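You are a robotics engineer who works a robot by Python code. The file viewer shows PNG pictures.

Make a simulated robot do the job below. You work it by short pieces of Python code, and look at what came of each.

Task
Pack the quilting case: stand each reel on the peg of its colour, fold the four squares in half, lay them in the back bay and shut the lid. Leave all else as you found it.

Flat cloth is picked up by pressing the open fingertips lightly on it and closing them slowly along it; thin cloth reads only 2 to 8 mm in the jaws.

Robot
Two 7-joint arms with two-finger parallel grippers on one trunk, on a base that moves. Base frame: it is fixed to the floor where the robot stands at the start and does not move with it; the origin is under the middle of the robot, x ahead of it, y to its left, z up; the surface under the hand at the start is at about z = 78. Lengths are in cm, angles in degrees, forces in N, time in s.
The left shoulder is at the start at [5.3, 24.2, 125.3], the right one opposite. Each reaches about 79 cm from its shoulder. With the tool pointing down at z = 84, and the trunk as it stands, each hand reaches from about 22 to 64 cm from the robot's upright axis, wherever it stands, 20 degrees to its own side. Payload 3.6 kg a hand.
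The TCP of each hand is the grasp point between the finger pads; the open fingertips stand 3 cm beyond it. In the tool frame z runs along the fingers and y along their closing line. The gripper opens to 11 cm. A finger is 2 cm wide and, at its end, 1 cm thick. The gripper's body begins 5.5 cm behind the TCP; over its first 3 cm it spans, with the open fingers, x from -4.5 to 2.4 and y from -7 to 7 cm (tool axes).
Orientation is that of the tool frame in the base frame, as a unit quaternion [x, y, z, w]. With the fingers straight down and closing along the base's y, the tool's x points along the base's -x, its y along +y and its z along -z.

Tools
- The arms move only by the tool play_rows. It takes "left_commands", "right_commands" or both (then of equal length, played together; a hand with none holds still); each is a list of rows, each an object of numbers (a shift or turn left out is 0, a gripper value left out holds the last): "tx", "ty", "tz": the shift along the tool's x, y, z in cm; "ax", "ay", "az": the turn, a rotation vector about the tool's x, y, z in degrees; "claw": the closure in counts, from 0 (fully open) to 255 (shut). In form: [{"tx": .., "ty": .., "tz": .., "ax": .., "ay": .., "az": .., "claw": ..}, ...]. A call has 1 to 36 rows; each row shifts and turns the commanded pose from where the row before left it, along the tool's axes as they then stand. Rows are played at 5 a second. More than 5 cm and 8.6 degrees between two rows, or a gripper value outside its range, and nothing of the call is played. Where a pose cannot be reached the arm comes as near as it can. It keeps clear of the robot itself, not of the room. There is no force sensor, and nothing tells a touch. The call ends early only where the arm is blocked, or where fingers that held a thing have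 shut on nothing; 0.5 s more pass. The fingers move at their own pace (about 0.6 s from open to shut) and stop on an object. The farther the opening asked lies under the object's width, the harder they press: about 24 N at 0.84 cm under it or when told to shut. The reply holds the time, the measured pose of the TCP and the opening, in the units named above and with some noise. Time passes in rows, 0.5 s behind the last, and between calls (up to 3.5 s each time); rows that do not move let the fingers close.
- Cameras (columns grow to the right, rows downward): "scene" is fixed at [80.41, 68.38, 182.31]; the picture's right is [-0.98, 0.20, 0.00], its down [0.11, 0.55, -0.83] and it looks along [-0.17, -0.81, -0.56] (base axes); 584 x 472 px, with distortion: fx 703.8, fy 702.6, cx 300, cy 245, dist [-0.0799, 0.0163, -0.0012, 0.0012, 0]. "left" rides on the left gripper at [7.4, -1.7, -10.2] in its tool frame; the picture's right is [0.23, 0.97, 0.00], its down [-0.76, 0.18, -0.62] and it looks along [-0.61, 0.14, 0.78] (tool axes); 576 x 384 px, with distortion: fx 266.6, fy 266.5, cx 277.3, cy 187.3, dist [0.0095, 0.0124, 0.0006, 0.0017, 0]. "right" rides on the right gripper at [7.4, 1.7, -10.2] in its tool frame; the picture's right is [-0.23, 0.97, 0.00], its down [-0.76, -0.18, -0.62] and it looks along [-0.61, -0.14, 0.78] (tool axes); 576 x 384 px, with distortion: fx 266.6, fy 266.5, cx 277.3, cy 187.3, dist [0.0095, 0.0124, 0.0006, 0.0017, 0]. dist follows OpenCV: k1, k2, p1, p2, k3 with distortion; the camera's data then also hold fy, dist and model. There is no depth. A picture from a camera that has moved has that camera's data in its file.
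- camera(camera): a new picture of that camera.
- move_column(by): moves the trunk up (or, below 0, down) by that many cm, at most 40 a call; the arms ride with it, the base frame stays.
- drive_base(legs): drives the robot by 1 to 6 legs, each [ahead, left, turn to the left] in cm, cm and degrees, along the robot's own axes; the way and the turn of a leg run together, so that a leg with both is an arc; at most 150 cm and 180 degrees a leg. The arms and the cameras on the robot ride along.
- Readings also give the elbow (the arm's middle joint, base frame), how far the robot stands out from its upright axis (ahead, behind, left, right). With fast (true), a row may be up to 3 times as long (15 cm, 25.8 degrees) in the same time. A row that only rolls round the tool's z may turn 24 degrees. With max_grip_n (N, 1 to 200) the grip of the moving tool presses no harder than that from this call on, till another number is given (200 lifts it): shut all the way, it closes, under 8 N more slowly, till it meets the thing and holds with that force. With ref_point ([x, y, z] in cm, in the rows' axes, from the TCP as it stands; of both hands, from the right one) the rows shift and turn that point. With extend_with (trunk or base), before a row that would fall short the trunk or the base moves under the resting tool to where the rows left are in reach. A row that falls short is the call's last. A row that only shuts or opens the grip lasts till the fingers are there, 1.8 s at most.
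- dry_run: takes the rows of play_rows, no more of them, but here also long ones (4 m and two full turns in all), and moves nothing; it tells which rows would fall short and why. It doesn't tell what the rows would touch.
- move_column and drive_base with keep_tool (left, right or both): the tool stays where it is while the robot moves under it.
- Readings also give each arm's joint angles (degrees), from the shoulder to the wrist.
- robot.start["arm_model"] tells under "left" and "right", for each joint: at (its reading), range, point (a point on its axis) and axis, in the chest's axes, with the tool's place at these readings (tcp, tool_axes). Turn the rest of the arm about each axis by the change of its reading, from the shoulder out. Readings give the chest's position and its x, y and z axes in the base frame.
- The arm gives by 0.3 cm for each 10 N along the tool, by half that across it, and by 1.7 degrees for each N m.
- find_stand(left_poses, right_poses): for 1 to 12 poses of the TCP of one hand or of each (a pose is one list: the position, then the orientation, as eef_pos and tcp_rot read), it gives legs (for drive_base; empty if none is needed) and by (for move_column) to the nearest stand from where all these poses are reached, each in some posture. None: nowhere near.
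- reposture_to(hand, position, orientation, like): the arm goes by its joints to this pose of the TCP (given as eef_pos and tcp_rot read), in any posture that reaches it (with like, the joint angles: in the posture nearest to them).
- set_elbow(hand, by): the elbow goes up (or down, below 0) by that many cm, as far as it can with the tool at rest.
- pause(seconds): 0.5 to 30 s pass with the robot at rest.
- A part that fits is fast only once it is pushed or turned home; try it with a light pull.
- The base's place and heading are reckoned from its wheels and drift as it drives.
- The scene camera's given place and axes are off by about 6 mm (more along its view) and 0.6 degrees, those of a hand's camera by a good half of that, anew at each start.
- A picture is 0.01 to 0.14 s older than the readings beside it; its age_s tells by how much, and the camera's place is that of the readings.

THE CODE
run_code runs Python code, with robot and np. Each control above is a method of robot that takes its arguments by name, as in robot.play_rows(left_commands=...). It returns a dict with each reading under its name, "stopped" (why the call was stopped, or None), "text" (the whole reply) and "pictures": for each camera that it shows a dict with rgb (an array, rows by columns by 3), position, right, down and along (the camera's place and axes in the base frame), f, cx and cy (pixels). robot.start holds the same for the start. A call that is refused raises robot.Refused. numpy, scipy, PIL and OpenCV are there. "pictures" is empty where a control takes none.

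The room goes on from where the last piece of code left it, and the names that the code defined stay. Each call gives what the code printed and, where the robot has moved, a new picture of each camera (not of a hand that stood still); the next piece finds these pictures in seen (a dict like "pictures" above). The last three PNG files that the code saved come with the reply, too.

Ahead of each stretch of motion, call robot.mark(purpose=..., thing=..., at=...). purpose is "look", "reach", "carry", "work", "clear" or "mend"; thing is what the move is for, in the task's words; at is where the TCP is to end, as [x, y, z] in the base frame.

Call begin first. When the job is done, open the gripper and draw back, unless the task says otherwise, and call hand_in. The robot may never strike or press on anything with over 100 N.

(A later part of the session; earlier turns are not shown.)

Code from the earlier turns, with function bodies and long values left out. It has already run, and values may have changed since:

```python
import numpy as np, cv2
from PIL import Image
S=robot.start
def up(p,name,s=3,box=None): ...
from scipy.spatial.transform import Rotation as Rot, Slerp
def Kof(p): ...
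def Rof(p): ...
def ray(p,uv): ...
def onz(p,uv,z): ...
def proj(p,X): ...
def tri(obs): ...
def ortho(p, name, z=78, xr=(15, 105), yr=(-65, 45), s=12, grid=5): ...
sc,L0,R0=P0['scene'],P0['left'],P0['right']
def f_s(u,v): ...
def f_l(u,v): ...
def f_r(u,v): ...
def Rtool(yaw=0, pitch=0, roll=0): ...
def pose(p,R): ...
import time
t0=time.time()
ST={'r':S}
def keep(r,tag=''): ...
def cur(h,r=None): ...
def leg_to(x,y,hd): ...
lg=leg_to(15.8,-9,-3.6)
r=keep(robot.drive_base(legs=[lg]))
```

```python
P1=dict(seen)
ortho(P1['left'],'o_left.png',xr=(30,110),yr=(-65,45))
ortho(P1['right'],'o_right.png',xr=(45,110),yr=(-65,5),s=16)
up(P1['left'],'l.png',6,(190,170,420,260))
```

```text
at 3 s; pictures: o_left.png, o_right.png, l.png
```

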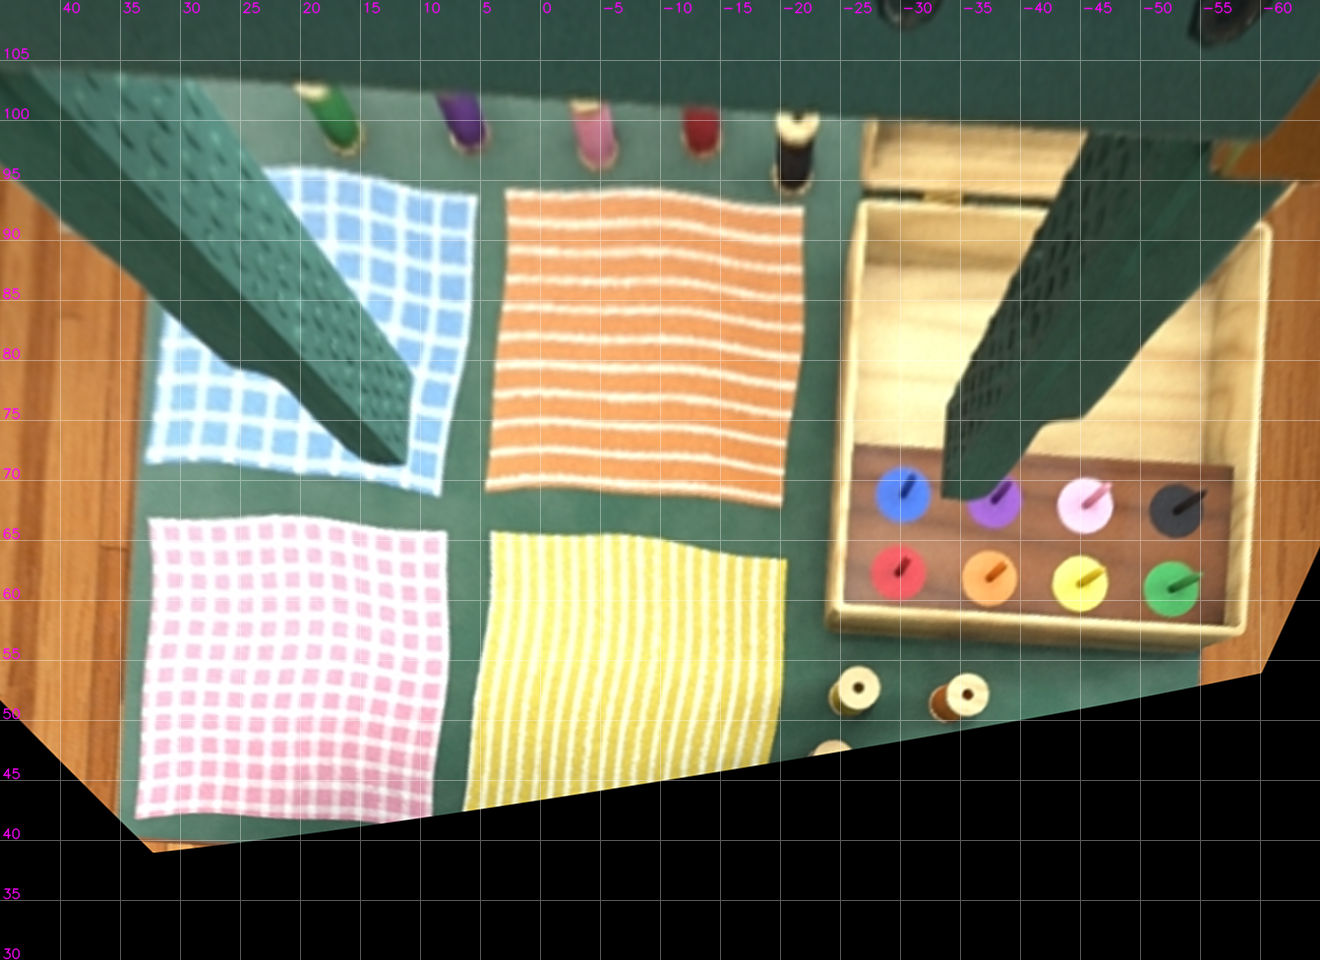

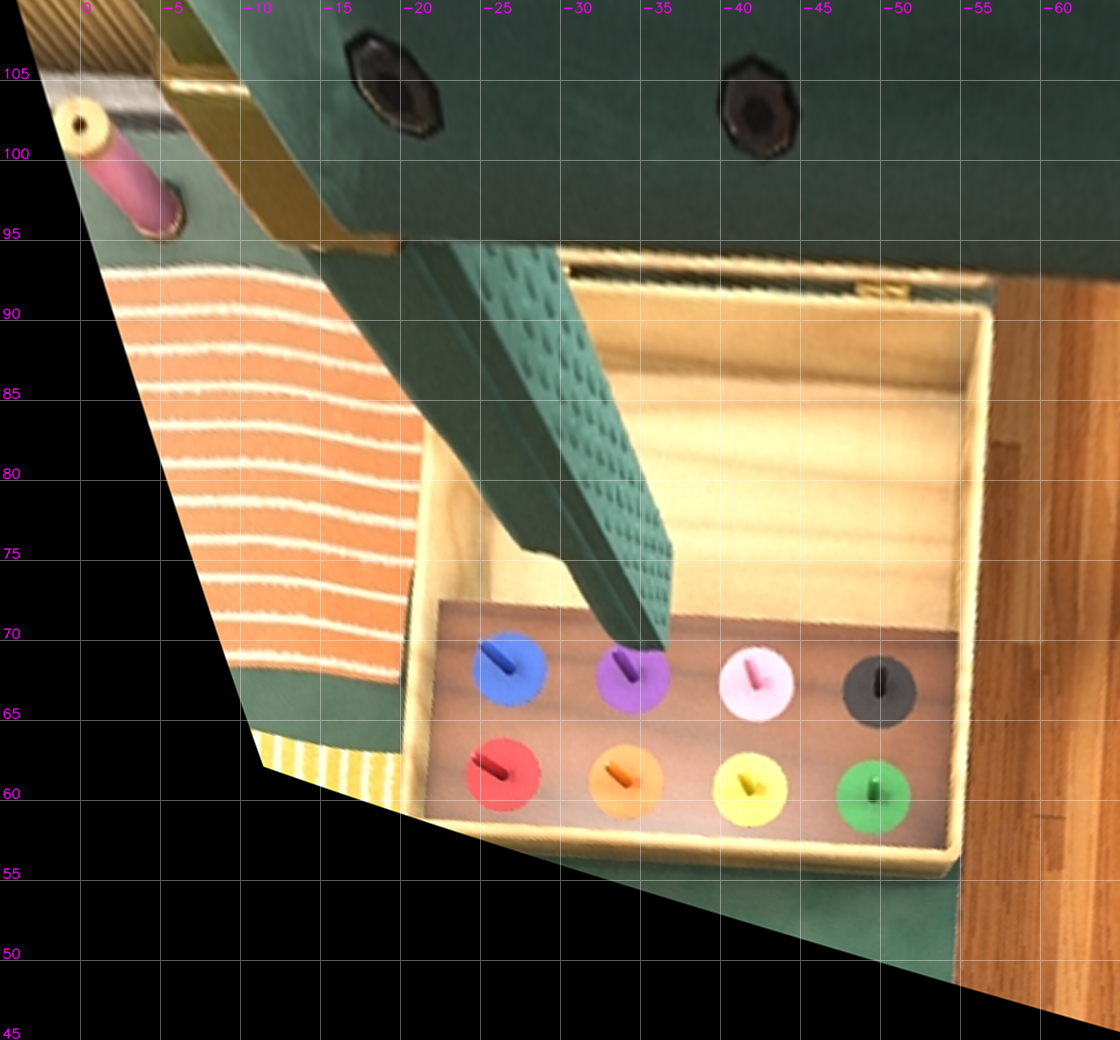

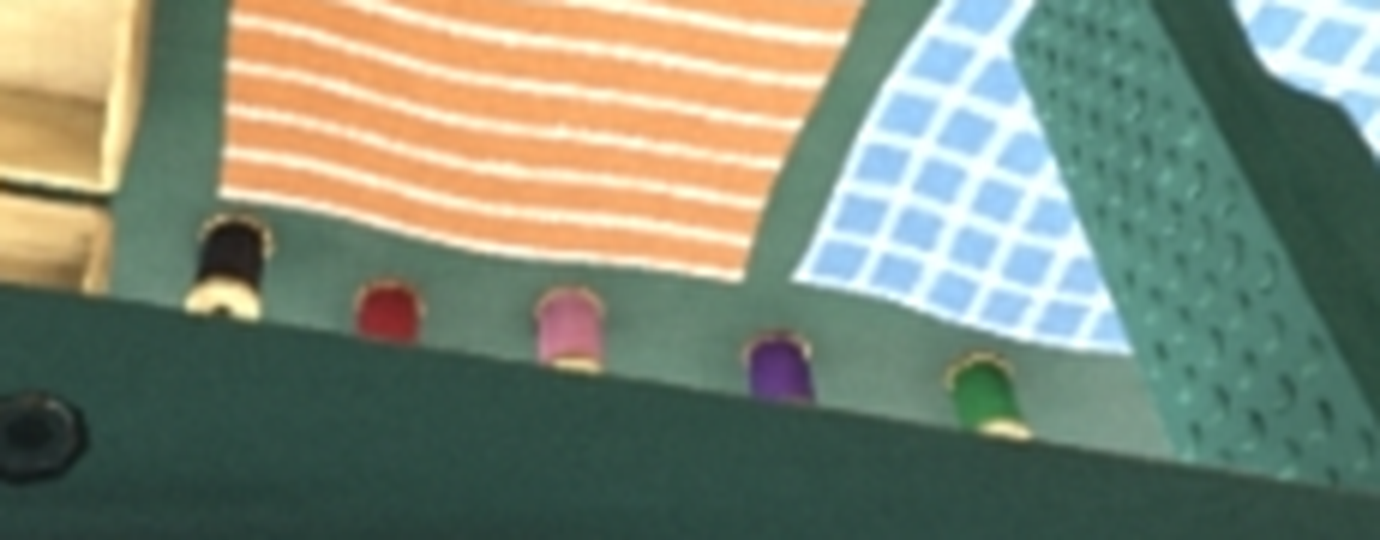

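```python
from scipy.optimize import least_squares
from scipy.ndimage import map_coordinates, gaussian_filter1d
def samp(img,pts):
    return np.stack([map_coordinates(img[...,c].astype(float),[pts[...,1],pts[...,0]],order=1,mode='nearest') for c in range(3)],-1)
def circ(c,r,ang): return np.c_[c[0]+r*np.cos(ang),c[1]+r*np.sin(ang),np.full(len(ang),c[2])]
def edges(p,c,r,w=3.0,n=60,ang=None,thr=6,sign=0):
    if ang is None: ang=np.linspace(0,2*np.pi,n,endpoint=False)
    a=proj(p,circ(c,r,ang)); b=proj(p,circ(c,r,ang+0.01)); o=proj(p,circ(c,r*1.05,ang))
    t=b-a; nn=np.c_[t[:,1],-t[:,0]]; nn/=np.linalg.norm(nn,axis=1,keepdims=True)+1e-9
    nn*=np.sign(((o-a)*nn).sum(1))[:,None]
    s=np.arange(-w-1,w+1.01,0.25)
    pts=a[:,None]+nn[:,None]*s[None,:,None]
    v=samp(p['rgb'],pts); g=gaussian_filter1d(v,2.5,axis=1,order=1)*4
    m=np.linalg.norm(g,axis=2) if sign==0 else np.maximum(0,sign*g.sum(2))/1.7
    m[:,:4]=0;m[:,-4:]=0
    out=[];H,W=p['rgb'].shape[:2]
    for i in range(len(ang)):
        k=m[i].argmax()
        if m[i,k]<thr or k<=4 or k>=len(s)-5: continue
        d=(m[i,k-1]-m[i,k+1])/(2*(m[i,k-1]-2*m[i,k]+m[i,k+1])+1e-9)
        q=a[i]+nn[i]*(s[k]+0.25*d)
        if 2<q[0]<W-3 and 2<q[1]<H-3: out.append(q)
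    return np.array(out)
def fitc(p,c,r,w=3.0,fixr=False,it=3,ang=None,sign=0):
    c=np.array(c,float)
    for k in range(it):
        e=edges(p,c,r,w if k==0 else min(w,2.0),ang=ang,sign=sign)
        if len(e)<8: return None
        X=onz(p,e,c[2])[:,:2]
        px=np.linalg.norm(c-p['position'])/p['f']
        f=lambda v:(np.linalg.norm(X-v[:2],axis=1)-(r if fixr else v[2]))/px
        s=least_squares(f,[c[0],c[1],r],loss='cauchy',f_scale=0.4)
        c[:2]=s.x[:2]; r=r if fixr else s.x[2]
    inl=np.abs(s.fun)<0.7
    return dict(c=c,r=r,e=e[inl],n=int(inl.sum()),rms=float(np.sqrt((s.fun[inl]**2).mean())))
NAMES=['red','orange','yellow','green','blue','purple','pink','black']
th=np.radians(-3.7); ex=np.array([np.cos(th),np.sin(th)]); ey=np.array([-np.sin(th),np.cos(th)])
PEG={n:np.r_[np.array([59.8,-28.4])-ey*6.87*(i%4)+ex*5.9*(i//4),83.0] for i,n in enumerate(NAMES)}
PICS={'sc':P1['scene'],'L0':L0,'R0':R0,'L1':P1['left'],'R1':P1['right']}
OBS={}
for k,p in PICS.items():
    for n in NAMES:
        if k=='L0' and n in('red','blue','purple'): continue
        if k=='L1' and n in('purple',): continue
        c0=PEG[n]+({'sc':[-0.7,0.3,0]}.get(k,[0,0,0]))
        f=fitc(p,c0,2.0,w=4.5)
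        if f: OBS[k,n]=f; print(k,n,f['c'].round(2),round(f['r'],3),f['n'],round(f['rms'],2))
```

```text
sc red [ 59.39 -27.81  83.  ] 2.086 57 0.16
sc orange [ 58.99 -34.78  83.  ] 2.102 57 0.12
sc yellow [ 58.6  -41.74  83.  ] 2.12 58 0.15
sc green [ 58.21 -48.7   83.  ] 2.112 59 0.15
sc blue [ 65.38 -28.09  83.  ] 2.111 58 0.14
sc purple [ 64.97 -35.06  83.  ] 2.104 58 0.15
sc pink [ 64.58 -42.01  83.  ] 2.116 59 0.11
sc black [ 64.16 -48.98  83.  ] 2.052 59 0.1
L0 orange [ 59.71 -35.33  83.  ] 2.109 49 0.22
L0 yellow [ 59.33 -42.23  83.  ] 2.107 48 0.14
L0 green [ 58.88 -49.12  83.  ] 2.126 48 0.2
L0 pink [ 65.28 -42.61  83.  ] 2.107 58 0.13
L0 black [ 64.85 -49.49  83.  ] 2.029 58 0.1
R0 red [ 59.54 -28.72  83.  ] 2.043 49 0.16
R0 orange [ 59.14 -35.55  83.  ] 2.056 48 0.13
R0 yellow [ 58.72 -42.38  83.  ] 2.068 48 0.13
R0 green [ 58.3  -49.19  83.  ] 2.057 48 0.15
R0 blue [ 65.38 -29.08  83.  ] 2.05 57 0.12
R0 purple [ 64.96 -35.91  83.  ] 2.04 58 0.15
R0 pink [ 64.54 -42.73  83.  ] 2.057 57 0.14
R0 black [ 64.1  -49.51  83.  ] 2.013 57 0.09
L1 red [ 60.15 -28.59  83.  ] 2.299 31 0.32
L1 orange [ 60.05 -35.46  83.  ] 2.076 59 0.07
L1 yellow [ 59.65 -42.33  83.  ] 2.091 60 0.13
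L1 green [ 58.96 -49.38  83.  ] 2.316 35 0.29
L1 blue [ 66.38 -28.94  83.  ] 2.08 58 0.09
L1 pink [ 65.56 -42.71  83.  ] 2.094 57 0.08
L1 black [ 65.14 -49.6   83.  ] 2.041 57 0.09
R1 red [ 60.05 -28.88  83.  ] 2.042 56 0.13
R1 orange [ 59.65 -35.73  83.  ] 2.071 60 0.15
R1 yellow [ 59.24 -42.57  83.  ] 2.066 60 0.14
R1 green [ 58.83 -49.42  83.  ] 2.042 60 0.06
R1 blue [ 65.92 -29.24  83.  ] 2.052 60 0.13
R1 purple [ 65.5  -36.09  83.  ] 2.044 48 0.14
R1 pink [ 65.08 -42.93  83.  ] 2.061 60 0.08
R1 black [ 64.65 -49.76  83.  ] 2.034 60 0.11
at 3 s; pictures: none, as the robot has not moved
```

```python
def claw(w): return float(np.clip(255*(1-w/11.0),0,255))
CMD={}
def W(p=None,R=None,w=None,v=4.2,n=None): return dict(p=None if p is None else np.array(p,float),R=R,w=w,v=v,n=n)
GW={'left':11.0,'right':11.0}
def seglen(a,b):
    if b['n']: return b['n']
    return max(np.linalg.norm(b['p']-a['p'])/b['v'],np.degrees((a['R'].inv()*b['R']).magnitude())/7.6,0.3)
def fill(h,ws,start=None):
    p,R=start or cur(h); out=[dict(p=p,R=R,w=GW[h],v=1,n=None)]
    for w in ws:
        w=dict(w)
        for k in('p','R','w'):
            if w[k] is None: w[k]=out[-1][k]
        out.append(w)
    return out
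def sample(ws,T,N,k):
    t=np.r_[0,np.cumsum(T)]
    P=np.array([w['p'] for w in ws]); sl=Slerp(t,Rot.concatenate([w['R'] for w in ws])); G=np.array([w['w'] for w in ws])
    out=[]
    for i in range(1,N+1):
        tt=np.clip(i-np.linspace(0,k,9),0,t[-1])
        p=np.stack([np.interp(tt,t,P[:,j]) for j in range(3)],1).mean(0)
        out.append((p,sl(tt).mean(),float(np.interp(tt,t,G).mean())))
    return out
def torows(start,poses):
    p,R=start; rows=[]
    for q,Q,w in poses:
        t=R.inv().apply(q-p); a=np.degrees((R.inv()*Q).as_rotvec())
        rows.append(dict(tx=round(t[0],4),ty=round(t[1],4),tz=round(t[2],4),ax=round(a[0],4),ay=round(a[1],4),az=round(a[2],4),claw=round(claw(w),1)))
        p,R=q,Q
    return [{k:float(v) for k,v in r.items()} for r in rows]
def plan(left=None,right=None,sync=False,k=1.5,fromcmd=False):
    H={h:fill(h,ws,CMD.get(h) if fromcmd else None) for h,ws in(('left',left),('right',right)) if ws}
    T={h:np.array([seglen(a,b) for a,b in zip(ws[:-1],ws[1:])]) for h,ws in H.items()}
    if sync and len(H)==2:
        m=np.maximum(T['left'],T['right']); T={'left':m,'right':m}
    N=int(np.ceil(max(t.sum() for t in T.values())+k-1e-6))
    out={}
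    for h,ws in H.items():
        t=T[h]
        if N-k-t.sum()<1.01: t=t*(N-k)/t.sum()
        ps=sample(ws,t,N,k); out[h]=dict(rows=torows((ws[0]['p'],ws[0]['R']),ps),poses=ps)
    return out
def dry(**kw):
    pl=plan(**kw); n=len(next(iter(pl.values()))['rows'])
    r=robot.dry_run(**{h+'_commands':v['rows'][:36] for h,v in pl.items()}); print(n,'rows:',r['text']); return pl
def brief(r=None):
    r=r or ST['r']
    for h in('left','right'):
        print(h,r[h+'_eef_pos'],r[h+'_tcp_rot'],'w',r[h+'_gripper_width'],'q',r[h+'_joint angles'],'elb',r[h+'_elbow'])
    print('t',r['clock'],'base',r['robot x, y, heading'],'chest',r['chest position'],r['trunk travel left (down, up)'])
def go(left=None,right=None,sync=False,k=1.5,fromcmd=False,quiet=False,**kw):
    pl=plan(left,right,sync,k,fromcmd); n=len(next(iter(pl.values()))['rows'])
    for i in range(0,n,36):
        r=keep(robot.play_rows(**{h+'_commands':v['rows'][i:i+36] for h,v in pl.items()},**kw))
        if r['stopped'] or 'short' in r['text']:
            print(r['text']); raise RuntimeError('stopped')
    for h,v in pl.items():
        CMD[h]=v['poses'][-1][:2]; GW[h]=v['poses'][-1][2]
        p,R=cur(h); 
        if not quiet: print(h,'err',(p-CMD[h][0]).round(2),round(np.degrees((R.inv()*CMD[h][1]).magnitude()),2),'w',r[h+'_gripper_width'])
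    return r
def pic(c):
    return robot.camera(camera=c)['pictures'][c]
RV=Rtool(-3.7,0)
kw=dict(left=[W([56,10,119],Rtool(15,30))],right=[W([51,-38,99],RV,8),W([46.2,-24,90],RV,6)])
pl=dry(**kw)
# gripper geometry seen by hand camera, in tool axes
p,R=cur('right'); c=P1['right']
for nm,uv,z in [('rail',(480,196),-5.5),('rail',(80,256),-5.5),('tip',(379,108),3),('tip',(181,151),3),('tipo',(398,105),3)]:
    d=R.inv().apply(ray(c,uv)[0]); o=R.inv().apply(c['position']-p); print(nm,(o+d*(z-o[2])/d[2]).round(2))
print('stool',onz(sc,(367,305),0),onz(sc,(438,299),0),'shredder',onz(sc,(272,293),0))
```

```text
11 rows: every row is in reach
rail [ 2.23  5.29 -5.5 ]
rail [ 2.43 -5.28 -5.5 ]
tip [0.85 5.5  3.  ]
tip [ 0.85 -5.54  3.  ]
tipo [0.79 6.43 3.  ]
stool [   8.05361109 -146.438484      0.        ] [ -21.98663587 -144.18882194    0.        ] shredder [  44.87954079 -162.21063186    0.        ]
at 3 s; pictures: scene
```

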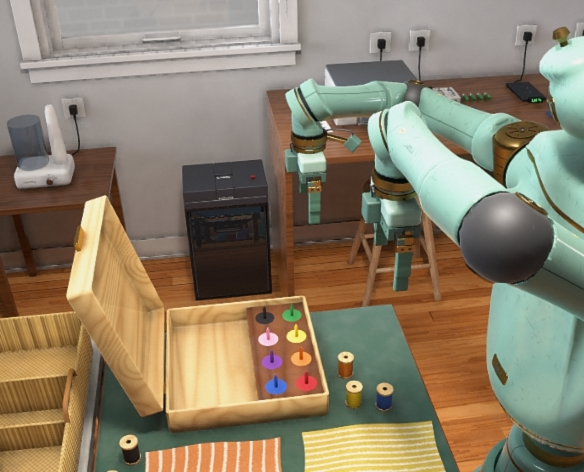

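```python
robot.mark(purpose='reach',thing='blue reel',at=[46.2,-24,90])
r=go(**kw); brief(); print(r['pictures'].keys())
```

```text
left err [0.01 0.04 0.02] 0.2 w 11.0
right err [-0.08  0.06  0.05] 0.33 w 5.89
left [56.01, 10.04, 119.02] [-0.125, 0.958, 0.035, 0.256] w 11.0 q [138.9, 49.5, -112.9, 137.7, 119.1, -101.7, 134.1] elb [40.91, 35.59, 139.9]
right [46.12, -23.94, 90.05] [0.035, 0.999, 0.0, -0.001] w 5.89 q [57.2, 38.8, -83.5, 126.1, 93.0, -113.2, 122.4] elb [39.41, -52.09, 109.4]
t 5.5 base [15.8, -8.88, -3.7] chest [19.21, -9.36, 125.46] [-36.8, 39.5]
dict_keys([])
at 6 s; pictures: scene, right, left
```

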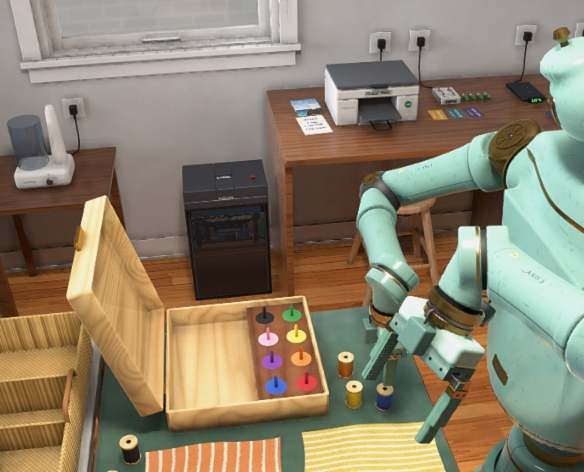

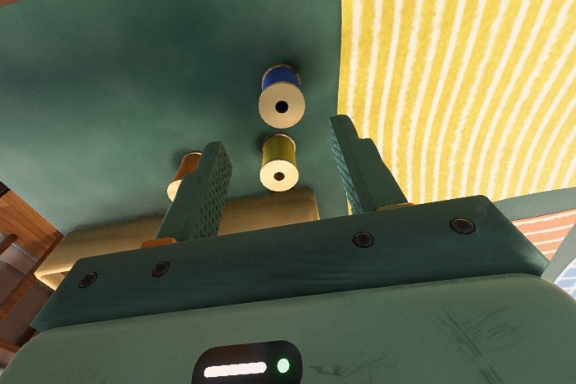

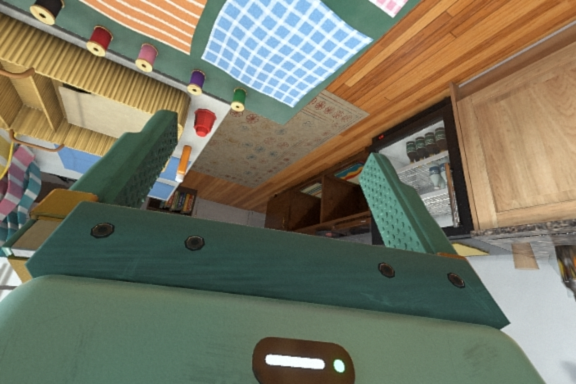

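```python
P2=dict(seen); R2=P2['right']; L2=P2['left']
def draw(p,name,circs=(),pts=(),box=None,s=5,lines=()):
    box=box or (0,0,p['rgb'].shape[1],p['rgb'].shape[0])
    im=np.ascontiguousarray(p['rgb'][box[1]:box[3],box[0]:box[2]]); im=cv2.resize(im,None,fx=s,fy=s,interpolation=cv2.INTER_CUBIC)
    tf=lambda uv:((np.array(uv)-box[:2]+0.5)*s-0.5)
    for c,r in circs:
        for q in tf(proj(p,circ(c,r,np.linspace(0,2*np.pi,40,endpoint=False)))): cv2.circle(im,tuple(int(round(x)) for x in q),1,(255,0,255),-1)
    for X in pts:
        q=tf(proj(p,X)[0]); cv2.drawMarker(im,tuple(int(round(x)) for x in q),(0,255,255),cv2.MARKER_CROSS,12,1)
    for L in lines:
        q=tf(proj(p,L)); cv2.polylines(im,[np.round(q).astype(np.int32)],False,(0,255,255),1,cv2.LINE_AA)
    if name: Image.fromarray(im).save(name)
    return im
for z in (82.6,82.9,83.2):
  print('z',z)
  for nm,c0 in [('blue',[45.8,-23.9]),('yellow',[51.3,-25.8])]:
    for k,p in [('R2',R2),('R0',R0)]:
        c=onz(p,{'blue':(282,107),'yellow':(279,176)}[nm],z) if k=='R2' else onz(p,f_r(*{'blue':(881,154),'yellow':(836,285)}[nm]),z)
        f=fitc(p,c,1.58,w=3,sign=-1); g=fitc(p,c,0.42,w=2,sign=1)
        print(nm,k,f['c'].round(2),round(f['r'],3),f['n'],round(f['rms'],2),'hole',g['c'].round(2),round(g['r'],3))
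c=onz(R2,(282,107),82.9);c2=onz(R2,(279,176),82.9)
draw(R2,'r.png',[(c,1.58),(np.r_[c[:2],78.2],1.58),(c2,1.58),(np.r_[c2[:2],78.2],1.58)],box=(200,50,370,210),s=7);
```

```text
z 82.6
blue R2 [ 45.77 -23.56  82.6 ] 1.604 59 0.28 hole [ 45.79 -23.57  82.6 ] 0.437
blue R0 [ 45.58 -23.67  82.6 ] 1.612 60 0.13 hole [ 45.6  -23.64  82.6 ] 0.425
yellow R2 [ 51.34 -25.44  82.6 ] 1.588 60 0.14 hole [ 51.34 -25.45  82.6 ] 0.435
yellow R0 [ 51.17 -25.54  82.6 ] 1.596 59 0.11 hole [ 51.17 -25.53  82.6 ] 0.413
z 82.9
blue R2 [ 45.65 -23.53  82.9 ] 1.577 59 0.28 hole [ 45.68 -23.54  82.9 ] 0.43
blue R0 [ 45.5  -23.77  82.9 ] 1.6 60 0.13 hole [ 45.51 -23.75  82.9 ] 0.422
yellow R2 [ 51.13 -25.38  82.9 ] 1.561 60 0.14 hole [ 51.14 -25.39  82.9 ] 0.428
yellow R0 [ 51.05 -25.63  82.9 ] 1.584 59 0.11 hole [ 51.05 -25.62  82.9 ] 0.41
z 83.2
blue R2 [ 45.54 -23.5   83.2 ] 1.549 59 0.28 hole [ 45.56 -23.51  83.2 ] 0.423
blue R0 [ 45.42 -23.87  83.2 ] 1.588 60 0.13 hole [ 45.43 -23.85  83.2 ] 0.418
yellow R2 [ 50.93 -25.32  83.2 ] 1.534 60 0.14 hole [ 50.93 -25.32  83.2 ] 0.421
yellow R0 [ 50.92 -25.72  83.2 ] 1.572 59 0.11 hole [ 50.92 -25.7   83.2 ] 0.406
at 6 s; pictures: r.png
```

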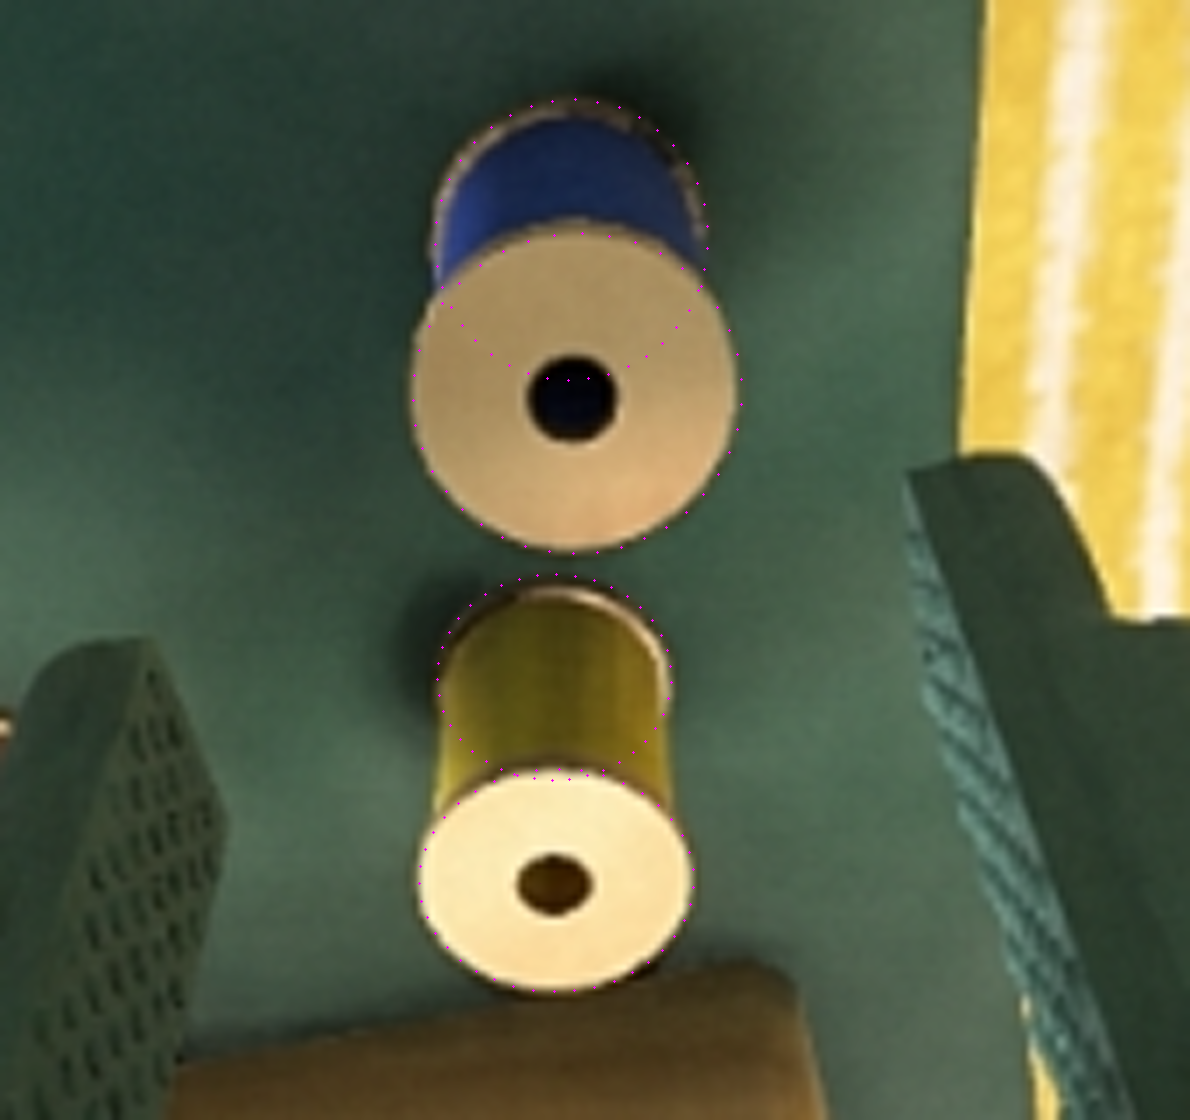

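```python
robot.mark(purpose='reach',thing='blue reel',at=[45.8,-23.6,82.3])
go(right=[W([45.85,-23.6,86],RV,5.6,v=3),W([45.85,-23.6,82.3],RV,5.2,v=2.2)])
def grip(h,w=0.0,**kw):
    hs=['left','right'] if h=='both' else [h]
    r=keep(robot.play_rows(**{a+'_commands':[dict(claw=claw(w))] for a in hs},**kw))
    for a in hs: GW[a]=w; print(a,'opening',r[a+'_gripper_width'],r[a+'_eef_pos'])
    return r
Ra=pic('right')
grip('right',0,max_grip_n=16)
Rb=pic('right'); gp=cur('right')
assert 2.5<ST['r']['right_gripper_width']<3.6
robot.mark(purpose='carry',thing='blue reel',at=[65.7,-29.1,91.3])
go(right=[W([46.5,-23.8,89],RV,v=3.5),W([53,-25.5,93],RV),W([64.5,-28.8,93],RV),W([65.7,-29.1,91.3],RV,v=2)])
brief()
```

```text
right err [ 0.04 -0.   -0.03] 0.26 w 5.17
right opening 2.84 [45.89, -23.59, 82.26]
right err [ 0.08 -0.16  0.07] 0.36 w 2.84
left [56.01, 10.03, 119.02] [-0.125, 0.958, 0.035, 0.256] w 11.0 q [138.8, 49.5, -112.9, 137.7, 119.0, -101.7, 134.2] elb [40.89, 35.5, 139.9]
right [65.78, -29.26, 91.37] [0.032, 0.999, 0.003, 0.001] w 2.84 q [65.1, 30.0, -71.2, 83.9, 98.9, -108.5, 84.6] elb [43.8, -48.32, 111.9]
t 10.7 base [15.8, -8.88, -3.7] chest [19.23, -9.36, 125.53] [-36.8, 39.5]
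at 11 s; pictures: scene, right
```

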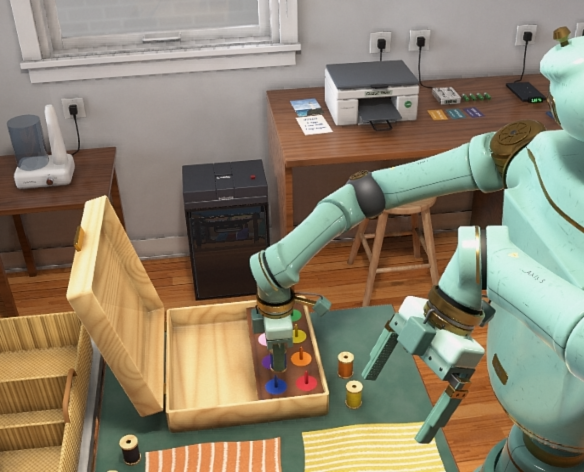

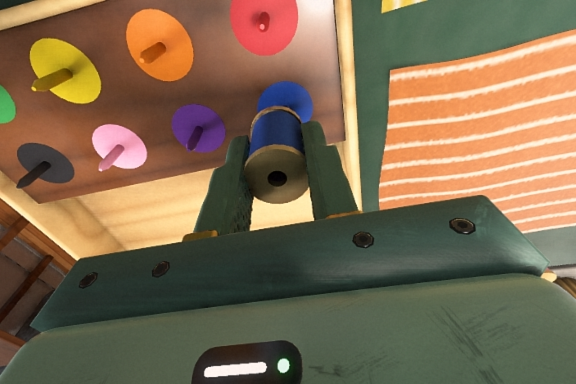

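```python
SP=(6.85,5.86); RD=2.04; RR=1.6; HR=4.55
def rackmodel(v):
    x,y,z,t=v[:4]; ex=np.array([np.cos(t),np.sin(t),0]); ey=np.array([-np.sin(t),np.cos(t),0]); ez=np.array([0,0,1.])
    M=np.c_[ex,ey,ez]
    if len(v)>4: M=Rot.from_rotvec([v[4],v[5],0]).as_matrix()@M
    return {n:np.array([x,y,z])+M@np.array([SP[1]*(i//4-0.5),-SP[0]*(i%4-1.5),0]) for i,n in enumerate(NAMES)},M
RK=np.array([62.3,-39.2,83.0,np.radians(-3.5)])
def rackfit(p,names,v0=None,tilt=False,w=7,ver=True):
    v=np.array(RK if v0 is None else v0,float)[:4]
    if tilt: v=np.r_[v,0,0]
    o=np.array(p['position'])
    for it in range(3):
        M,A=rackmodel(v); E={}
        for n in names:
            e=edges(p,M[n],RD,w=w if it==0 else 2.5)
            if len(e)>8: E[n]=ray(p,e)
        def res(v):
            M,A=rackmodel(v); out=[]
            for n,d in E.items():
                nn=A[:,2]; X=o+d*(((M[n]-o)@nn)/(d@nn))[:,None]
                out.append((np.linalg.norm(X-M[n],axis=1)-RD)*p['f']/np.linalg.norm(M[n]-o))
            if len(v)>4: out.append(np.degrees(v[4:])*1.0)
            return np.concatenate(out)
        s=least_squares(res,v,loss='cauchy',f_scale=0.5 if it else 1.5); v=s.x
    if ver: print('rack',v[:3].round(2),np.degrees(v[3:]).round(2),'inl',(abs(s.fun)<0.8).sum(),'/',len(s.fun),'rms',np.sqrt((s.fun[abs(s.fun)<0.8]**2).mean()).round(2))
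    return v,rackmodel(v)[0]
R3=pic('right')
for tl in(False,True):
    v,M=rackfit(R3,['red','orange','yellow','purple','pink','black'],tilt=tl); print(M['blue'].round(2))
    rackfit(P1['right'],NAMES,tilt=tl); rackfit(R0,NAMES,tilt=tl)
p,R=cur('right')
for nm,q,pp in(('before',Ra,gp[0]),('gripped',Rb,gp[0]),('hover',R3,p)):
    z=pp[2]+0.3
    g=fitc(q,onz(q,(277,179),z),0.43,w=4,sign=1); f=fitc(q,g['c'],1.6,w=3)
    print(nm,'hole',(g['c']-pp).round(2),round(g['r'],3),'flange',(f['c']-pp).round(2),round(f['r'],3),f['n'])
top=g['c']; bot=top-[0,0,HR]
print(top,M['blue'])
draw(R3,'r.png',[(top,1.6),(top,.43),(bot,1.6)]+[(M[n],RD) for n in NAMES],[M[n]+[0,0,3] for n in NAMES],box=(80,0,370,230),s=5)
up(seen['scene'],'s.png',8,(230,310,340,420))
```

```text
rack [ 62.7  -38.91  82.56] [-3.42] inl 325 / 331 rms 0.23
[ 66.23 -28.83  82.56]
rack [ 62.35 -39.34  83.05] [-3.47] inl 464 / 473 rms 0.17
rack [ 61.89 -39.14  82.92] [-3.52] inl 418 / 466 rms 0.19
rack [ 62.69 -38.89  82.61] [-3.38  0.31  0.24] inl 327 / 333 rms 0.16
[ 66.22 -28.8   82.65]
rack [ 62.35 -39.34  83.03] [-3.41  0.2   0.13] inl 466 / 475 rms 0.16
rack [ 61.89 -39.14  82.91] [-3.42  0.16 -0.1 ] inl 419 / 468 rms 0.19
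before hole [-0.05  0.02  0.3 ] 0.45 flange [-0.05  0.02  0.3 ] 1.582 56
gripped hole [-0.03 -0.04  0.3 ] 0.452 flange [-0.04 -0.04  0.3 ] 1.58 40
hover hole [-0.09 -0.03  0.3 ] 0.452 flange [-0.1  -0.03  0.3 ] 1.57 38
[ 65.69185471 -29.29219987  91.67      ] [ 66.21715449 -28.80183321  82.65079424]
at 11 s; pictures: r.png, s.png
```

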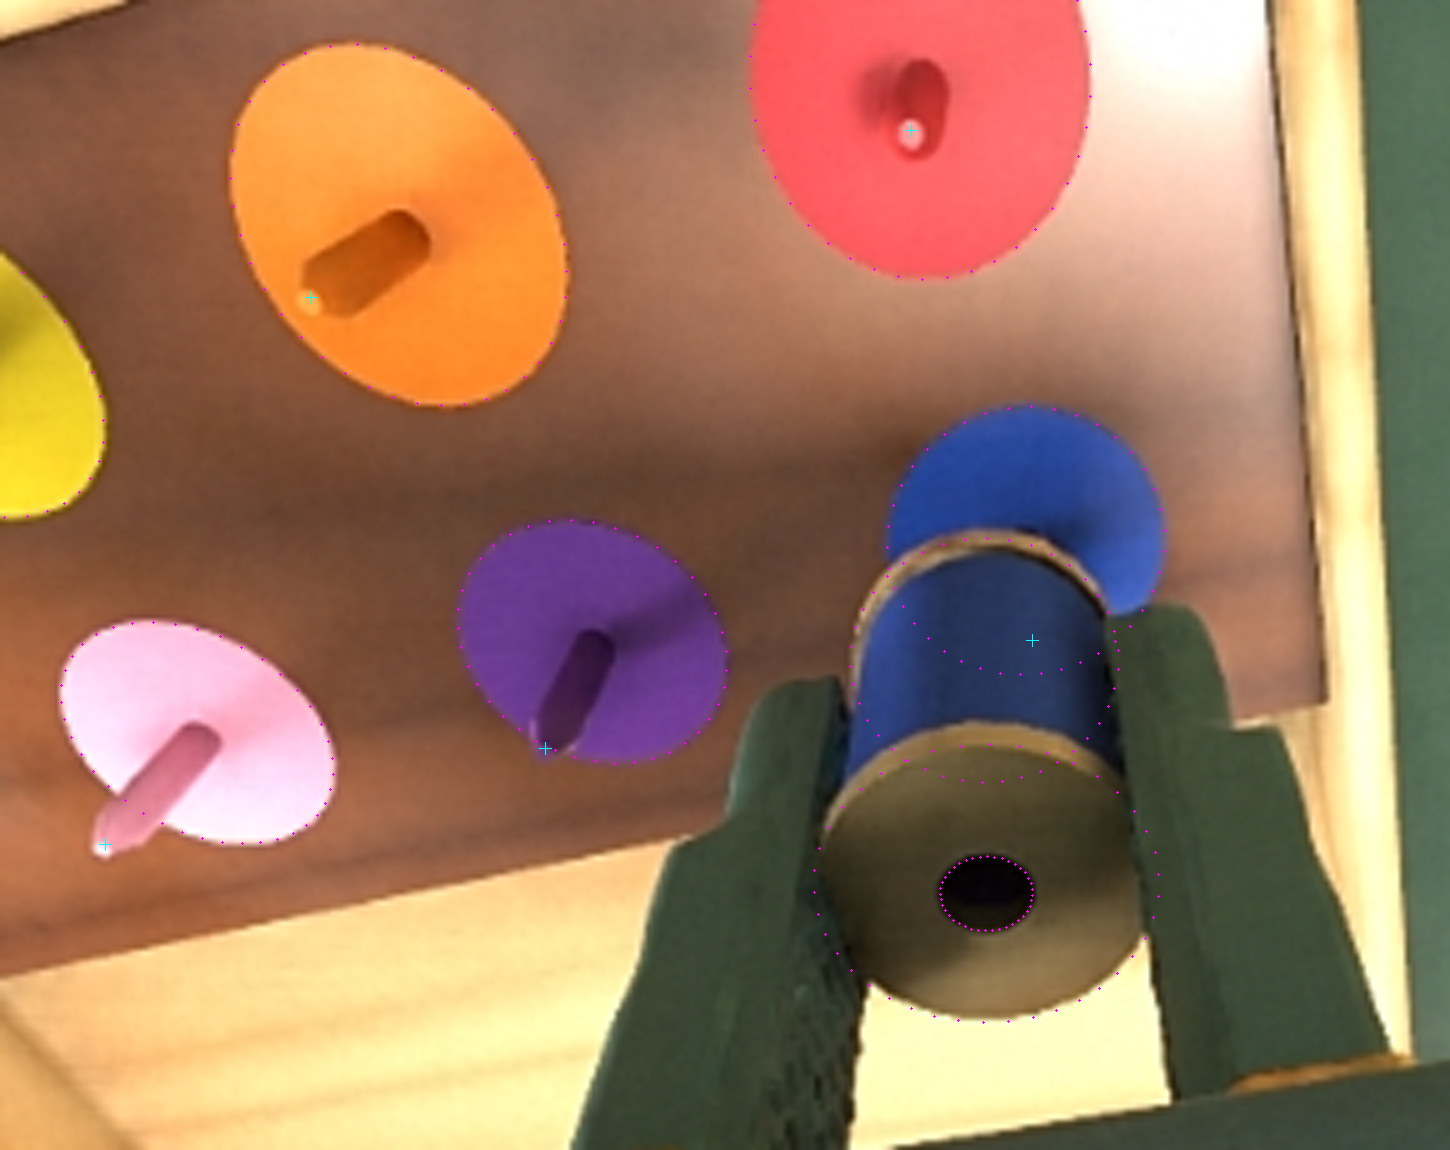

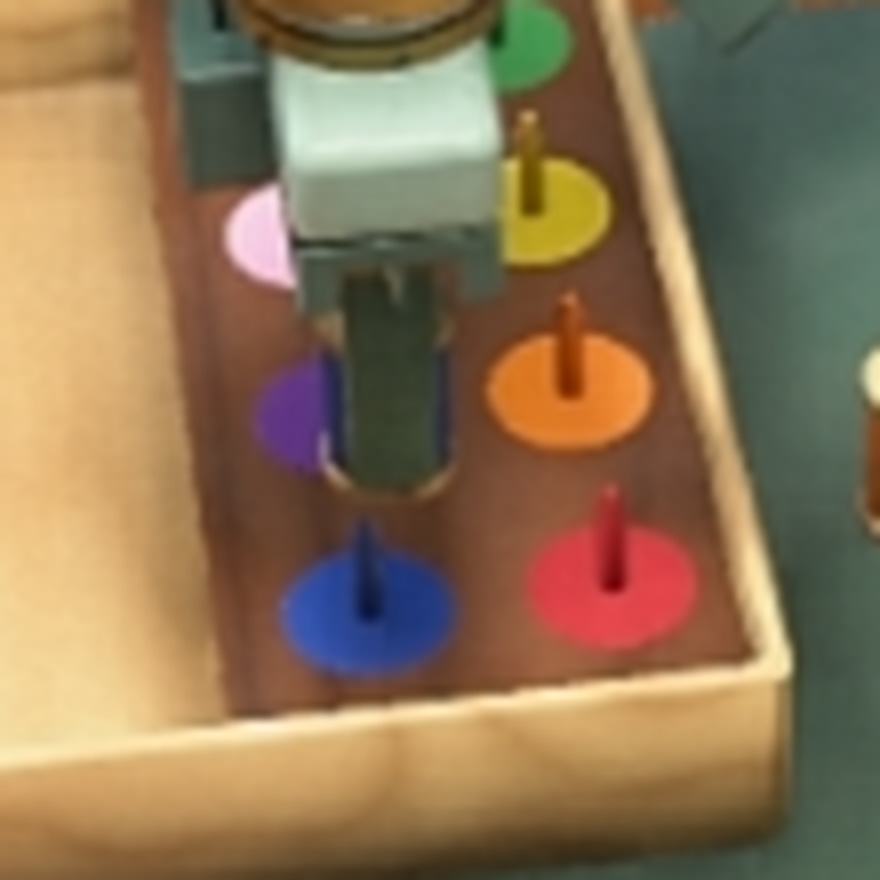

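```python
def inhand(h,q,c_tool,ver=True):
    # fit the top hole at the known height in the tool frame
    p,R=cur(h); c=p+R.apply(c_tool)
    g=fitc(q,c,0.44,w=5,sign=1); f=fitc(q,g['c'],1.57,w=3)
    if ver: print('hole',g['c'].round(2),round(g['r'],3),g['n'],'flange',f['c'].round(2),round(f['r'],3),f['n'])
    return g['c']
p,R=cur('right')
robot.mark(purpose='carry',thing='blue reel',at=[66.4,-28.8,86.9])
go(right=[W(p+[0.6,0.46,-1.2],R,v=1.2)])
q=pic('right'); v,M=rackfit(q,['red','orange','yellow','purple','pink','black'],v0=v,tilt=True)
top=inhand('right',q,[0.19,0,-0.4]); print('peg',M['blue'].round(2),'d',(M['blue']-top).round(2))
draw(q,'r.png',[(top,1.57),(top-[0,0,HR],1.6)]+[(M[n],RD) for n in NAMES],[M[n]+[0,0,3] for n in NAMES],box=(180,60,370,230),s=6)
up(pic('scene'),'s.png',10,(250,340,320,405))
```

```text
right err [-0.12  0.04 -0.01] 0.0 w 2.84
rack [ 62.71 -38.88  82.6 ] [-3.4   0.32  0.24] inl 304 / 309 rms 0.14
hole [ 66.13 -28.78  90.56] 0.448 60 flange [ 66.13 -28.78  90.56] 1.556 39
peg [ 66.25 -28.8   82.64] d [ 0.12 -0.02 -7.92]
at 12 s; pictures: scene, right, r.png, s.png
```

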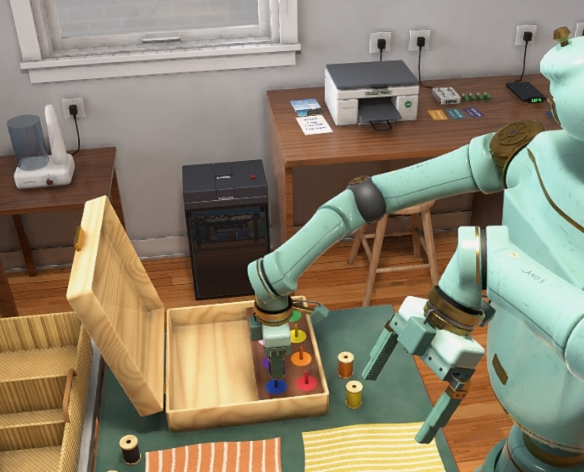

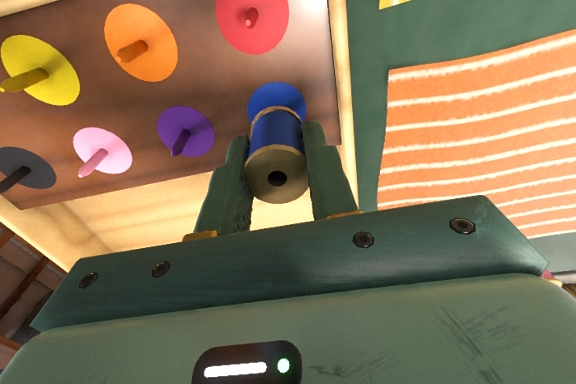

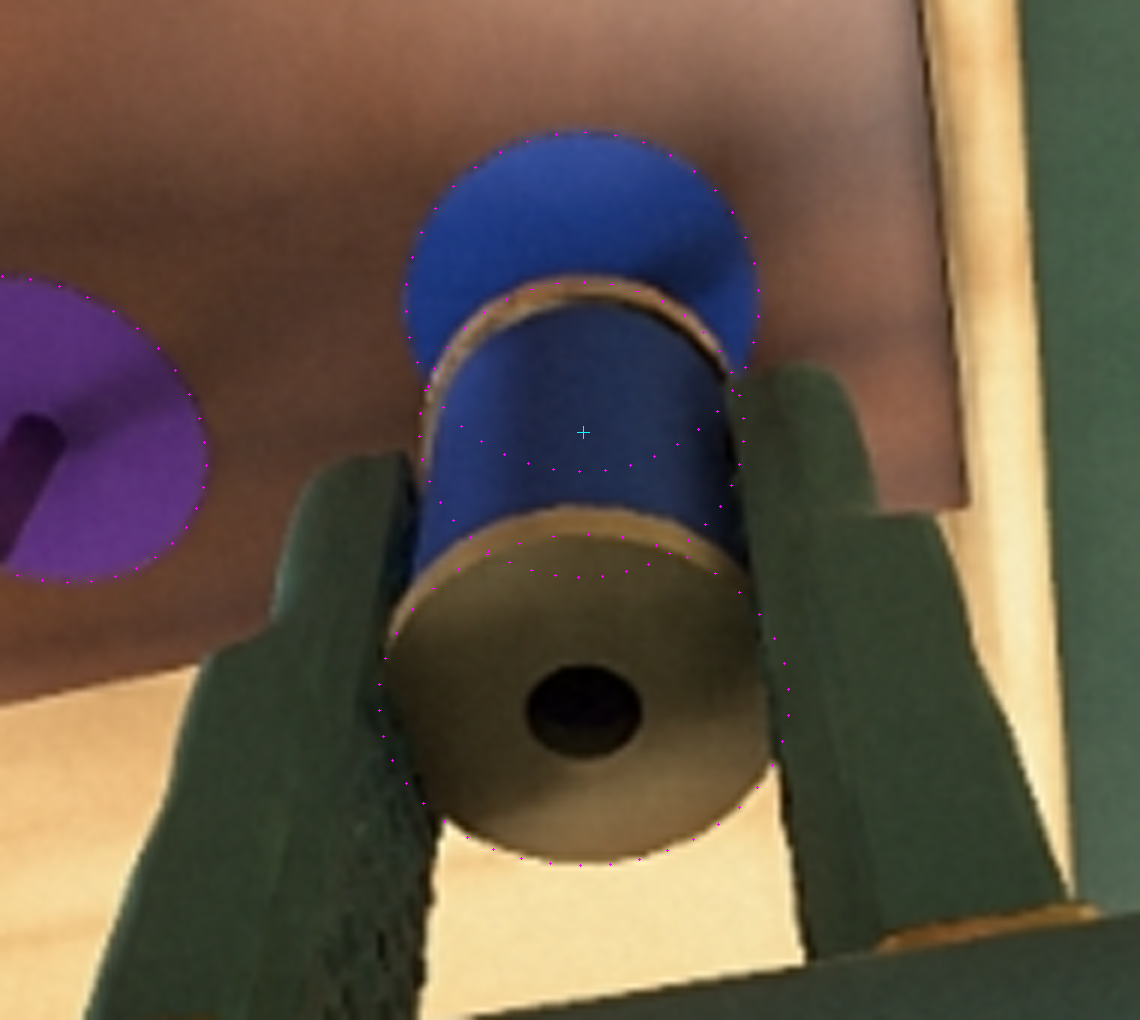

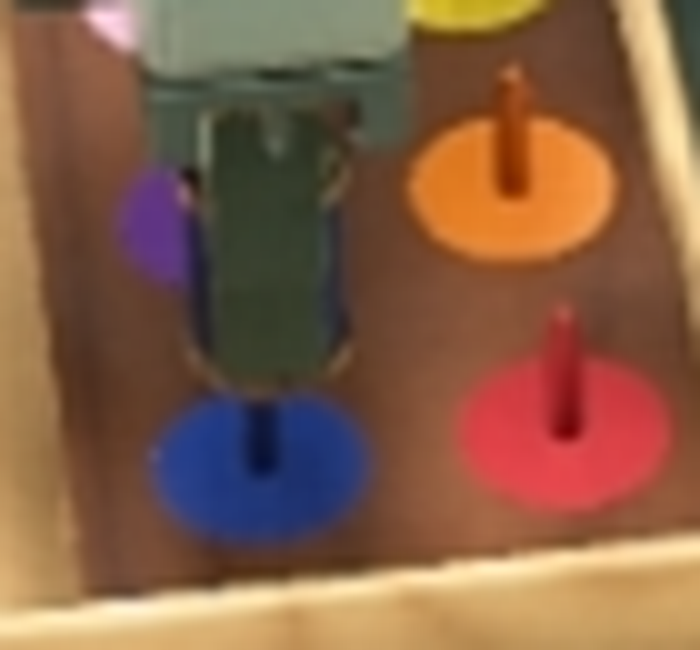

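```python
p,R=cur('right')
go(right=[W(p+[0.14,-0.02,-0.5],R,v=0.8),W(p+[0.14,-0.02,-3.25],R,v=1.2)])
q=pic('right'); v,M=rackfit(q,['red','orange','yellow','purple','pink'],v0=v,tilt=True)
top=inhand('right',q,[0.19,0,-0.4]); print('peg',M['blue'].round(2),'d',(M['blue']-top).round(2))
```

```text
right err [ 0.08 -0.02  0.  ] 0.11 w 2.84
rack [ 62.74 -38.89  82.52] [-3.41  0.3   0.23] inl 235 / 238 rms 0.16
hole [ 66.36 -28.82  87.31] 0.449 60 flange [ 66.35 -28.81  87.31] 1.557 39
peg [ 66.27 -28.81  82.56] d [-0.09  0.02 -4.75]
at 13 s; pictures: scene, right
```

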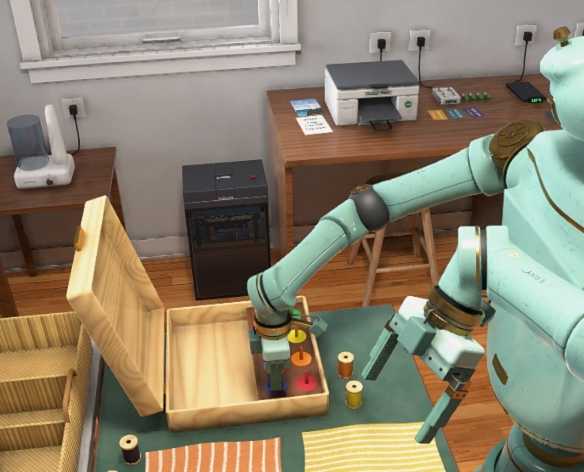

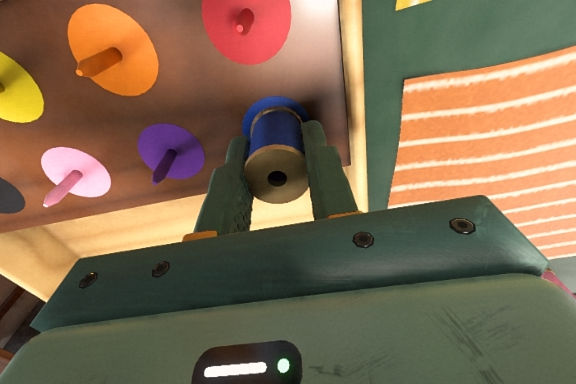

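```python
VR=v.copy(); MR=dict(M)
p,R=cur('right')
robot.mark(purpose='clear',thing='blue reel',at=list(p+[0,0,5]))
grip('right',4.4)
robot.mark(purpose='reach',thing='yellow reel',at=[51.3,-25.45,82.3])
go(right=[W(p+[0,0,5.3],RV,4.5,v=3.5),W([54,-26,92],RV,5.2),W([51.3,-25.45,88],RV,5.2,v=3.5),W([51.3,-25.45,82.3],RV,5.2,v=2.5)])
q=pic('right'); top=inhand('right',q,[0.1,0,-0.4]); p,R=cur('right'); print(top-p)
assert np.linalg.norm((top-p)[:2])<0.5
grip('right',0)
q=pic('right'); top=inhand('right',q,[0.1,0,-0.4]); p,R=cur('right'); off=top-p; print(off)
assert 2.5<ST['r']['right_gripper_width']<3.6
t=MR['yellow']-[off[0],off[1],0]; t[2]=90.6
robot.mark(purpose='carry',thing='yellow reel',at=list(t))
go(right=[W([51.3,-26,89],RV,v=3.5),W([53,-30,92],RV),W(t+[-0.4,0.8,1.4],RV),W(t,RV,v=1.5)])
q=pic('right'); v,M=rackfit(q,['red','orange','green','purple','black'],v0=VR,tilt=True)
top=inhand('right',q,[0.1,0,-0.4]); print('peg',M['yellow'].round(2),'d',(M['yellow']-top).round(2))
draw(q,'r.png',[(top,1.57),(top-[0,0,HR],1.6)]+[(M[n],RD) for n in NAMES],[M[n]+[0,0,3] for n in NAMES],box=(140,40,480,240),s=4);
```

```text
right opening 4.45 [66.49, -28.84, 86.88]
right err [-0.05  0.1   0.11] 0.27 w 5.04
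hole [ 51.28 -25.39  82.81] 0.438 60 flange [ 51.28 -25.39  82.81] 1.536 54
[ 0.02574617 -0.03771797  0.3997828 ]
right opening 3.02 [51.28, -25.39, 82.36]
hole [ 51.31 -25.4   82.76] 0.441 60 flange [ 51.31 -25.41  82.76] 1.545 43
[ 0.02865677 -0.01045422  0.3997828 ]
right err [-0.1  -0.07 -0.02] 0.14 w 3.01
rack [ 62.56 -39.17  82.62] [-3.41  0.24  0.29] inl 258 / 267 rms 0.16
hole [ 59.54 -42.21  90.98] 0.442 60 flange [ 59.54 -42.22  90.98] 1.547 34
peg [ 59.43 -42.41  82.62] d [-0.11 -0.2  -8.36]
at 19 s; pictures: scene, right, r.png
```

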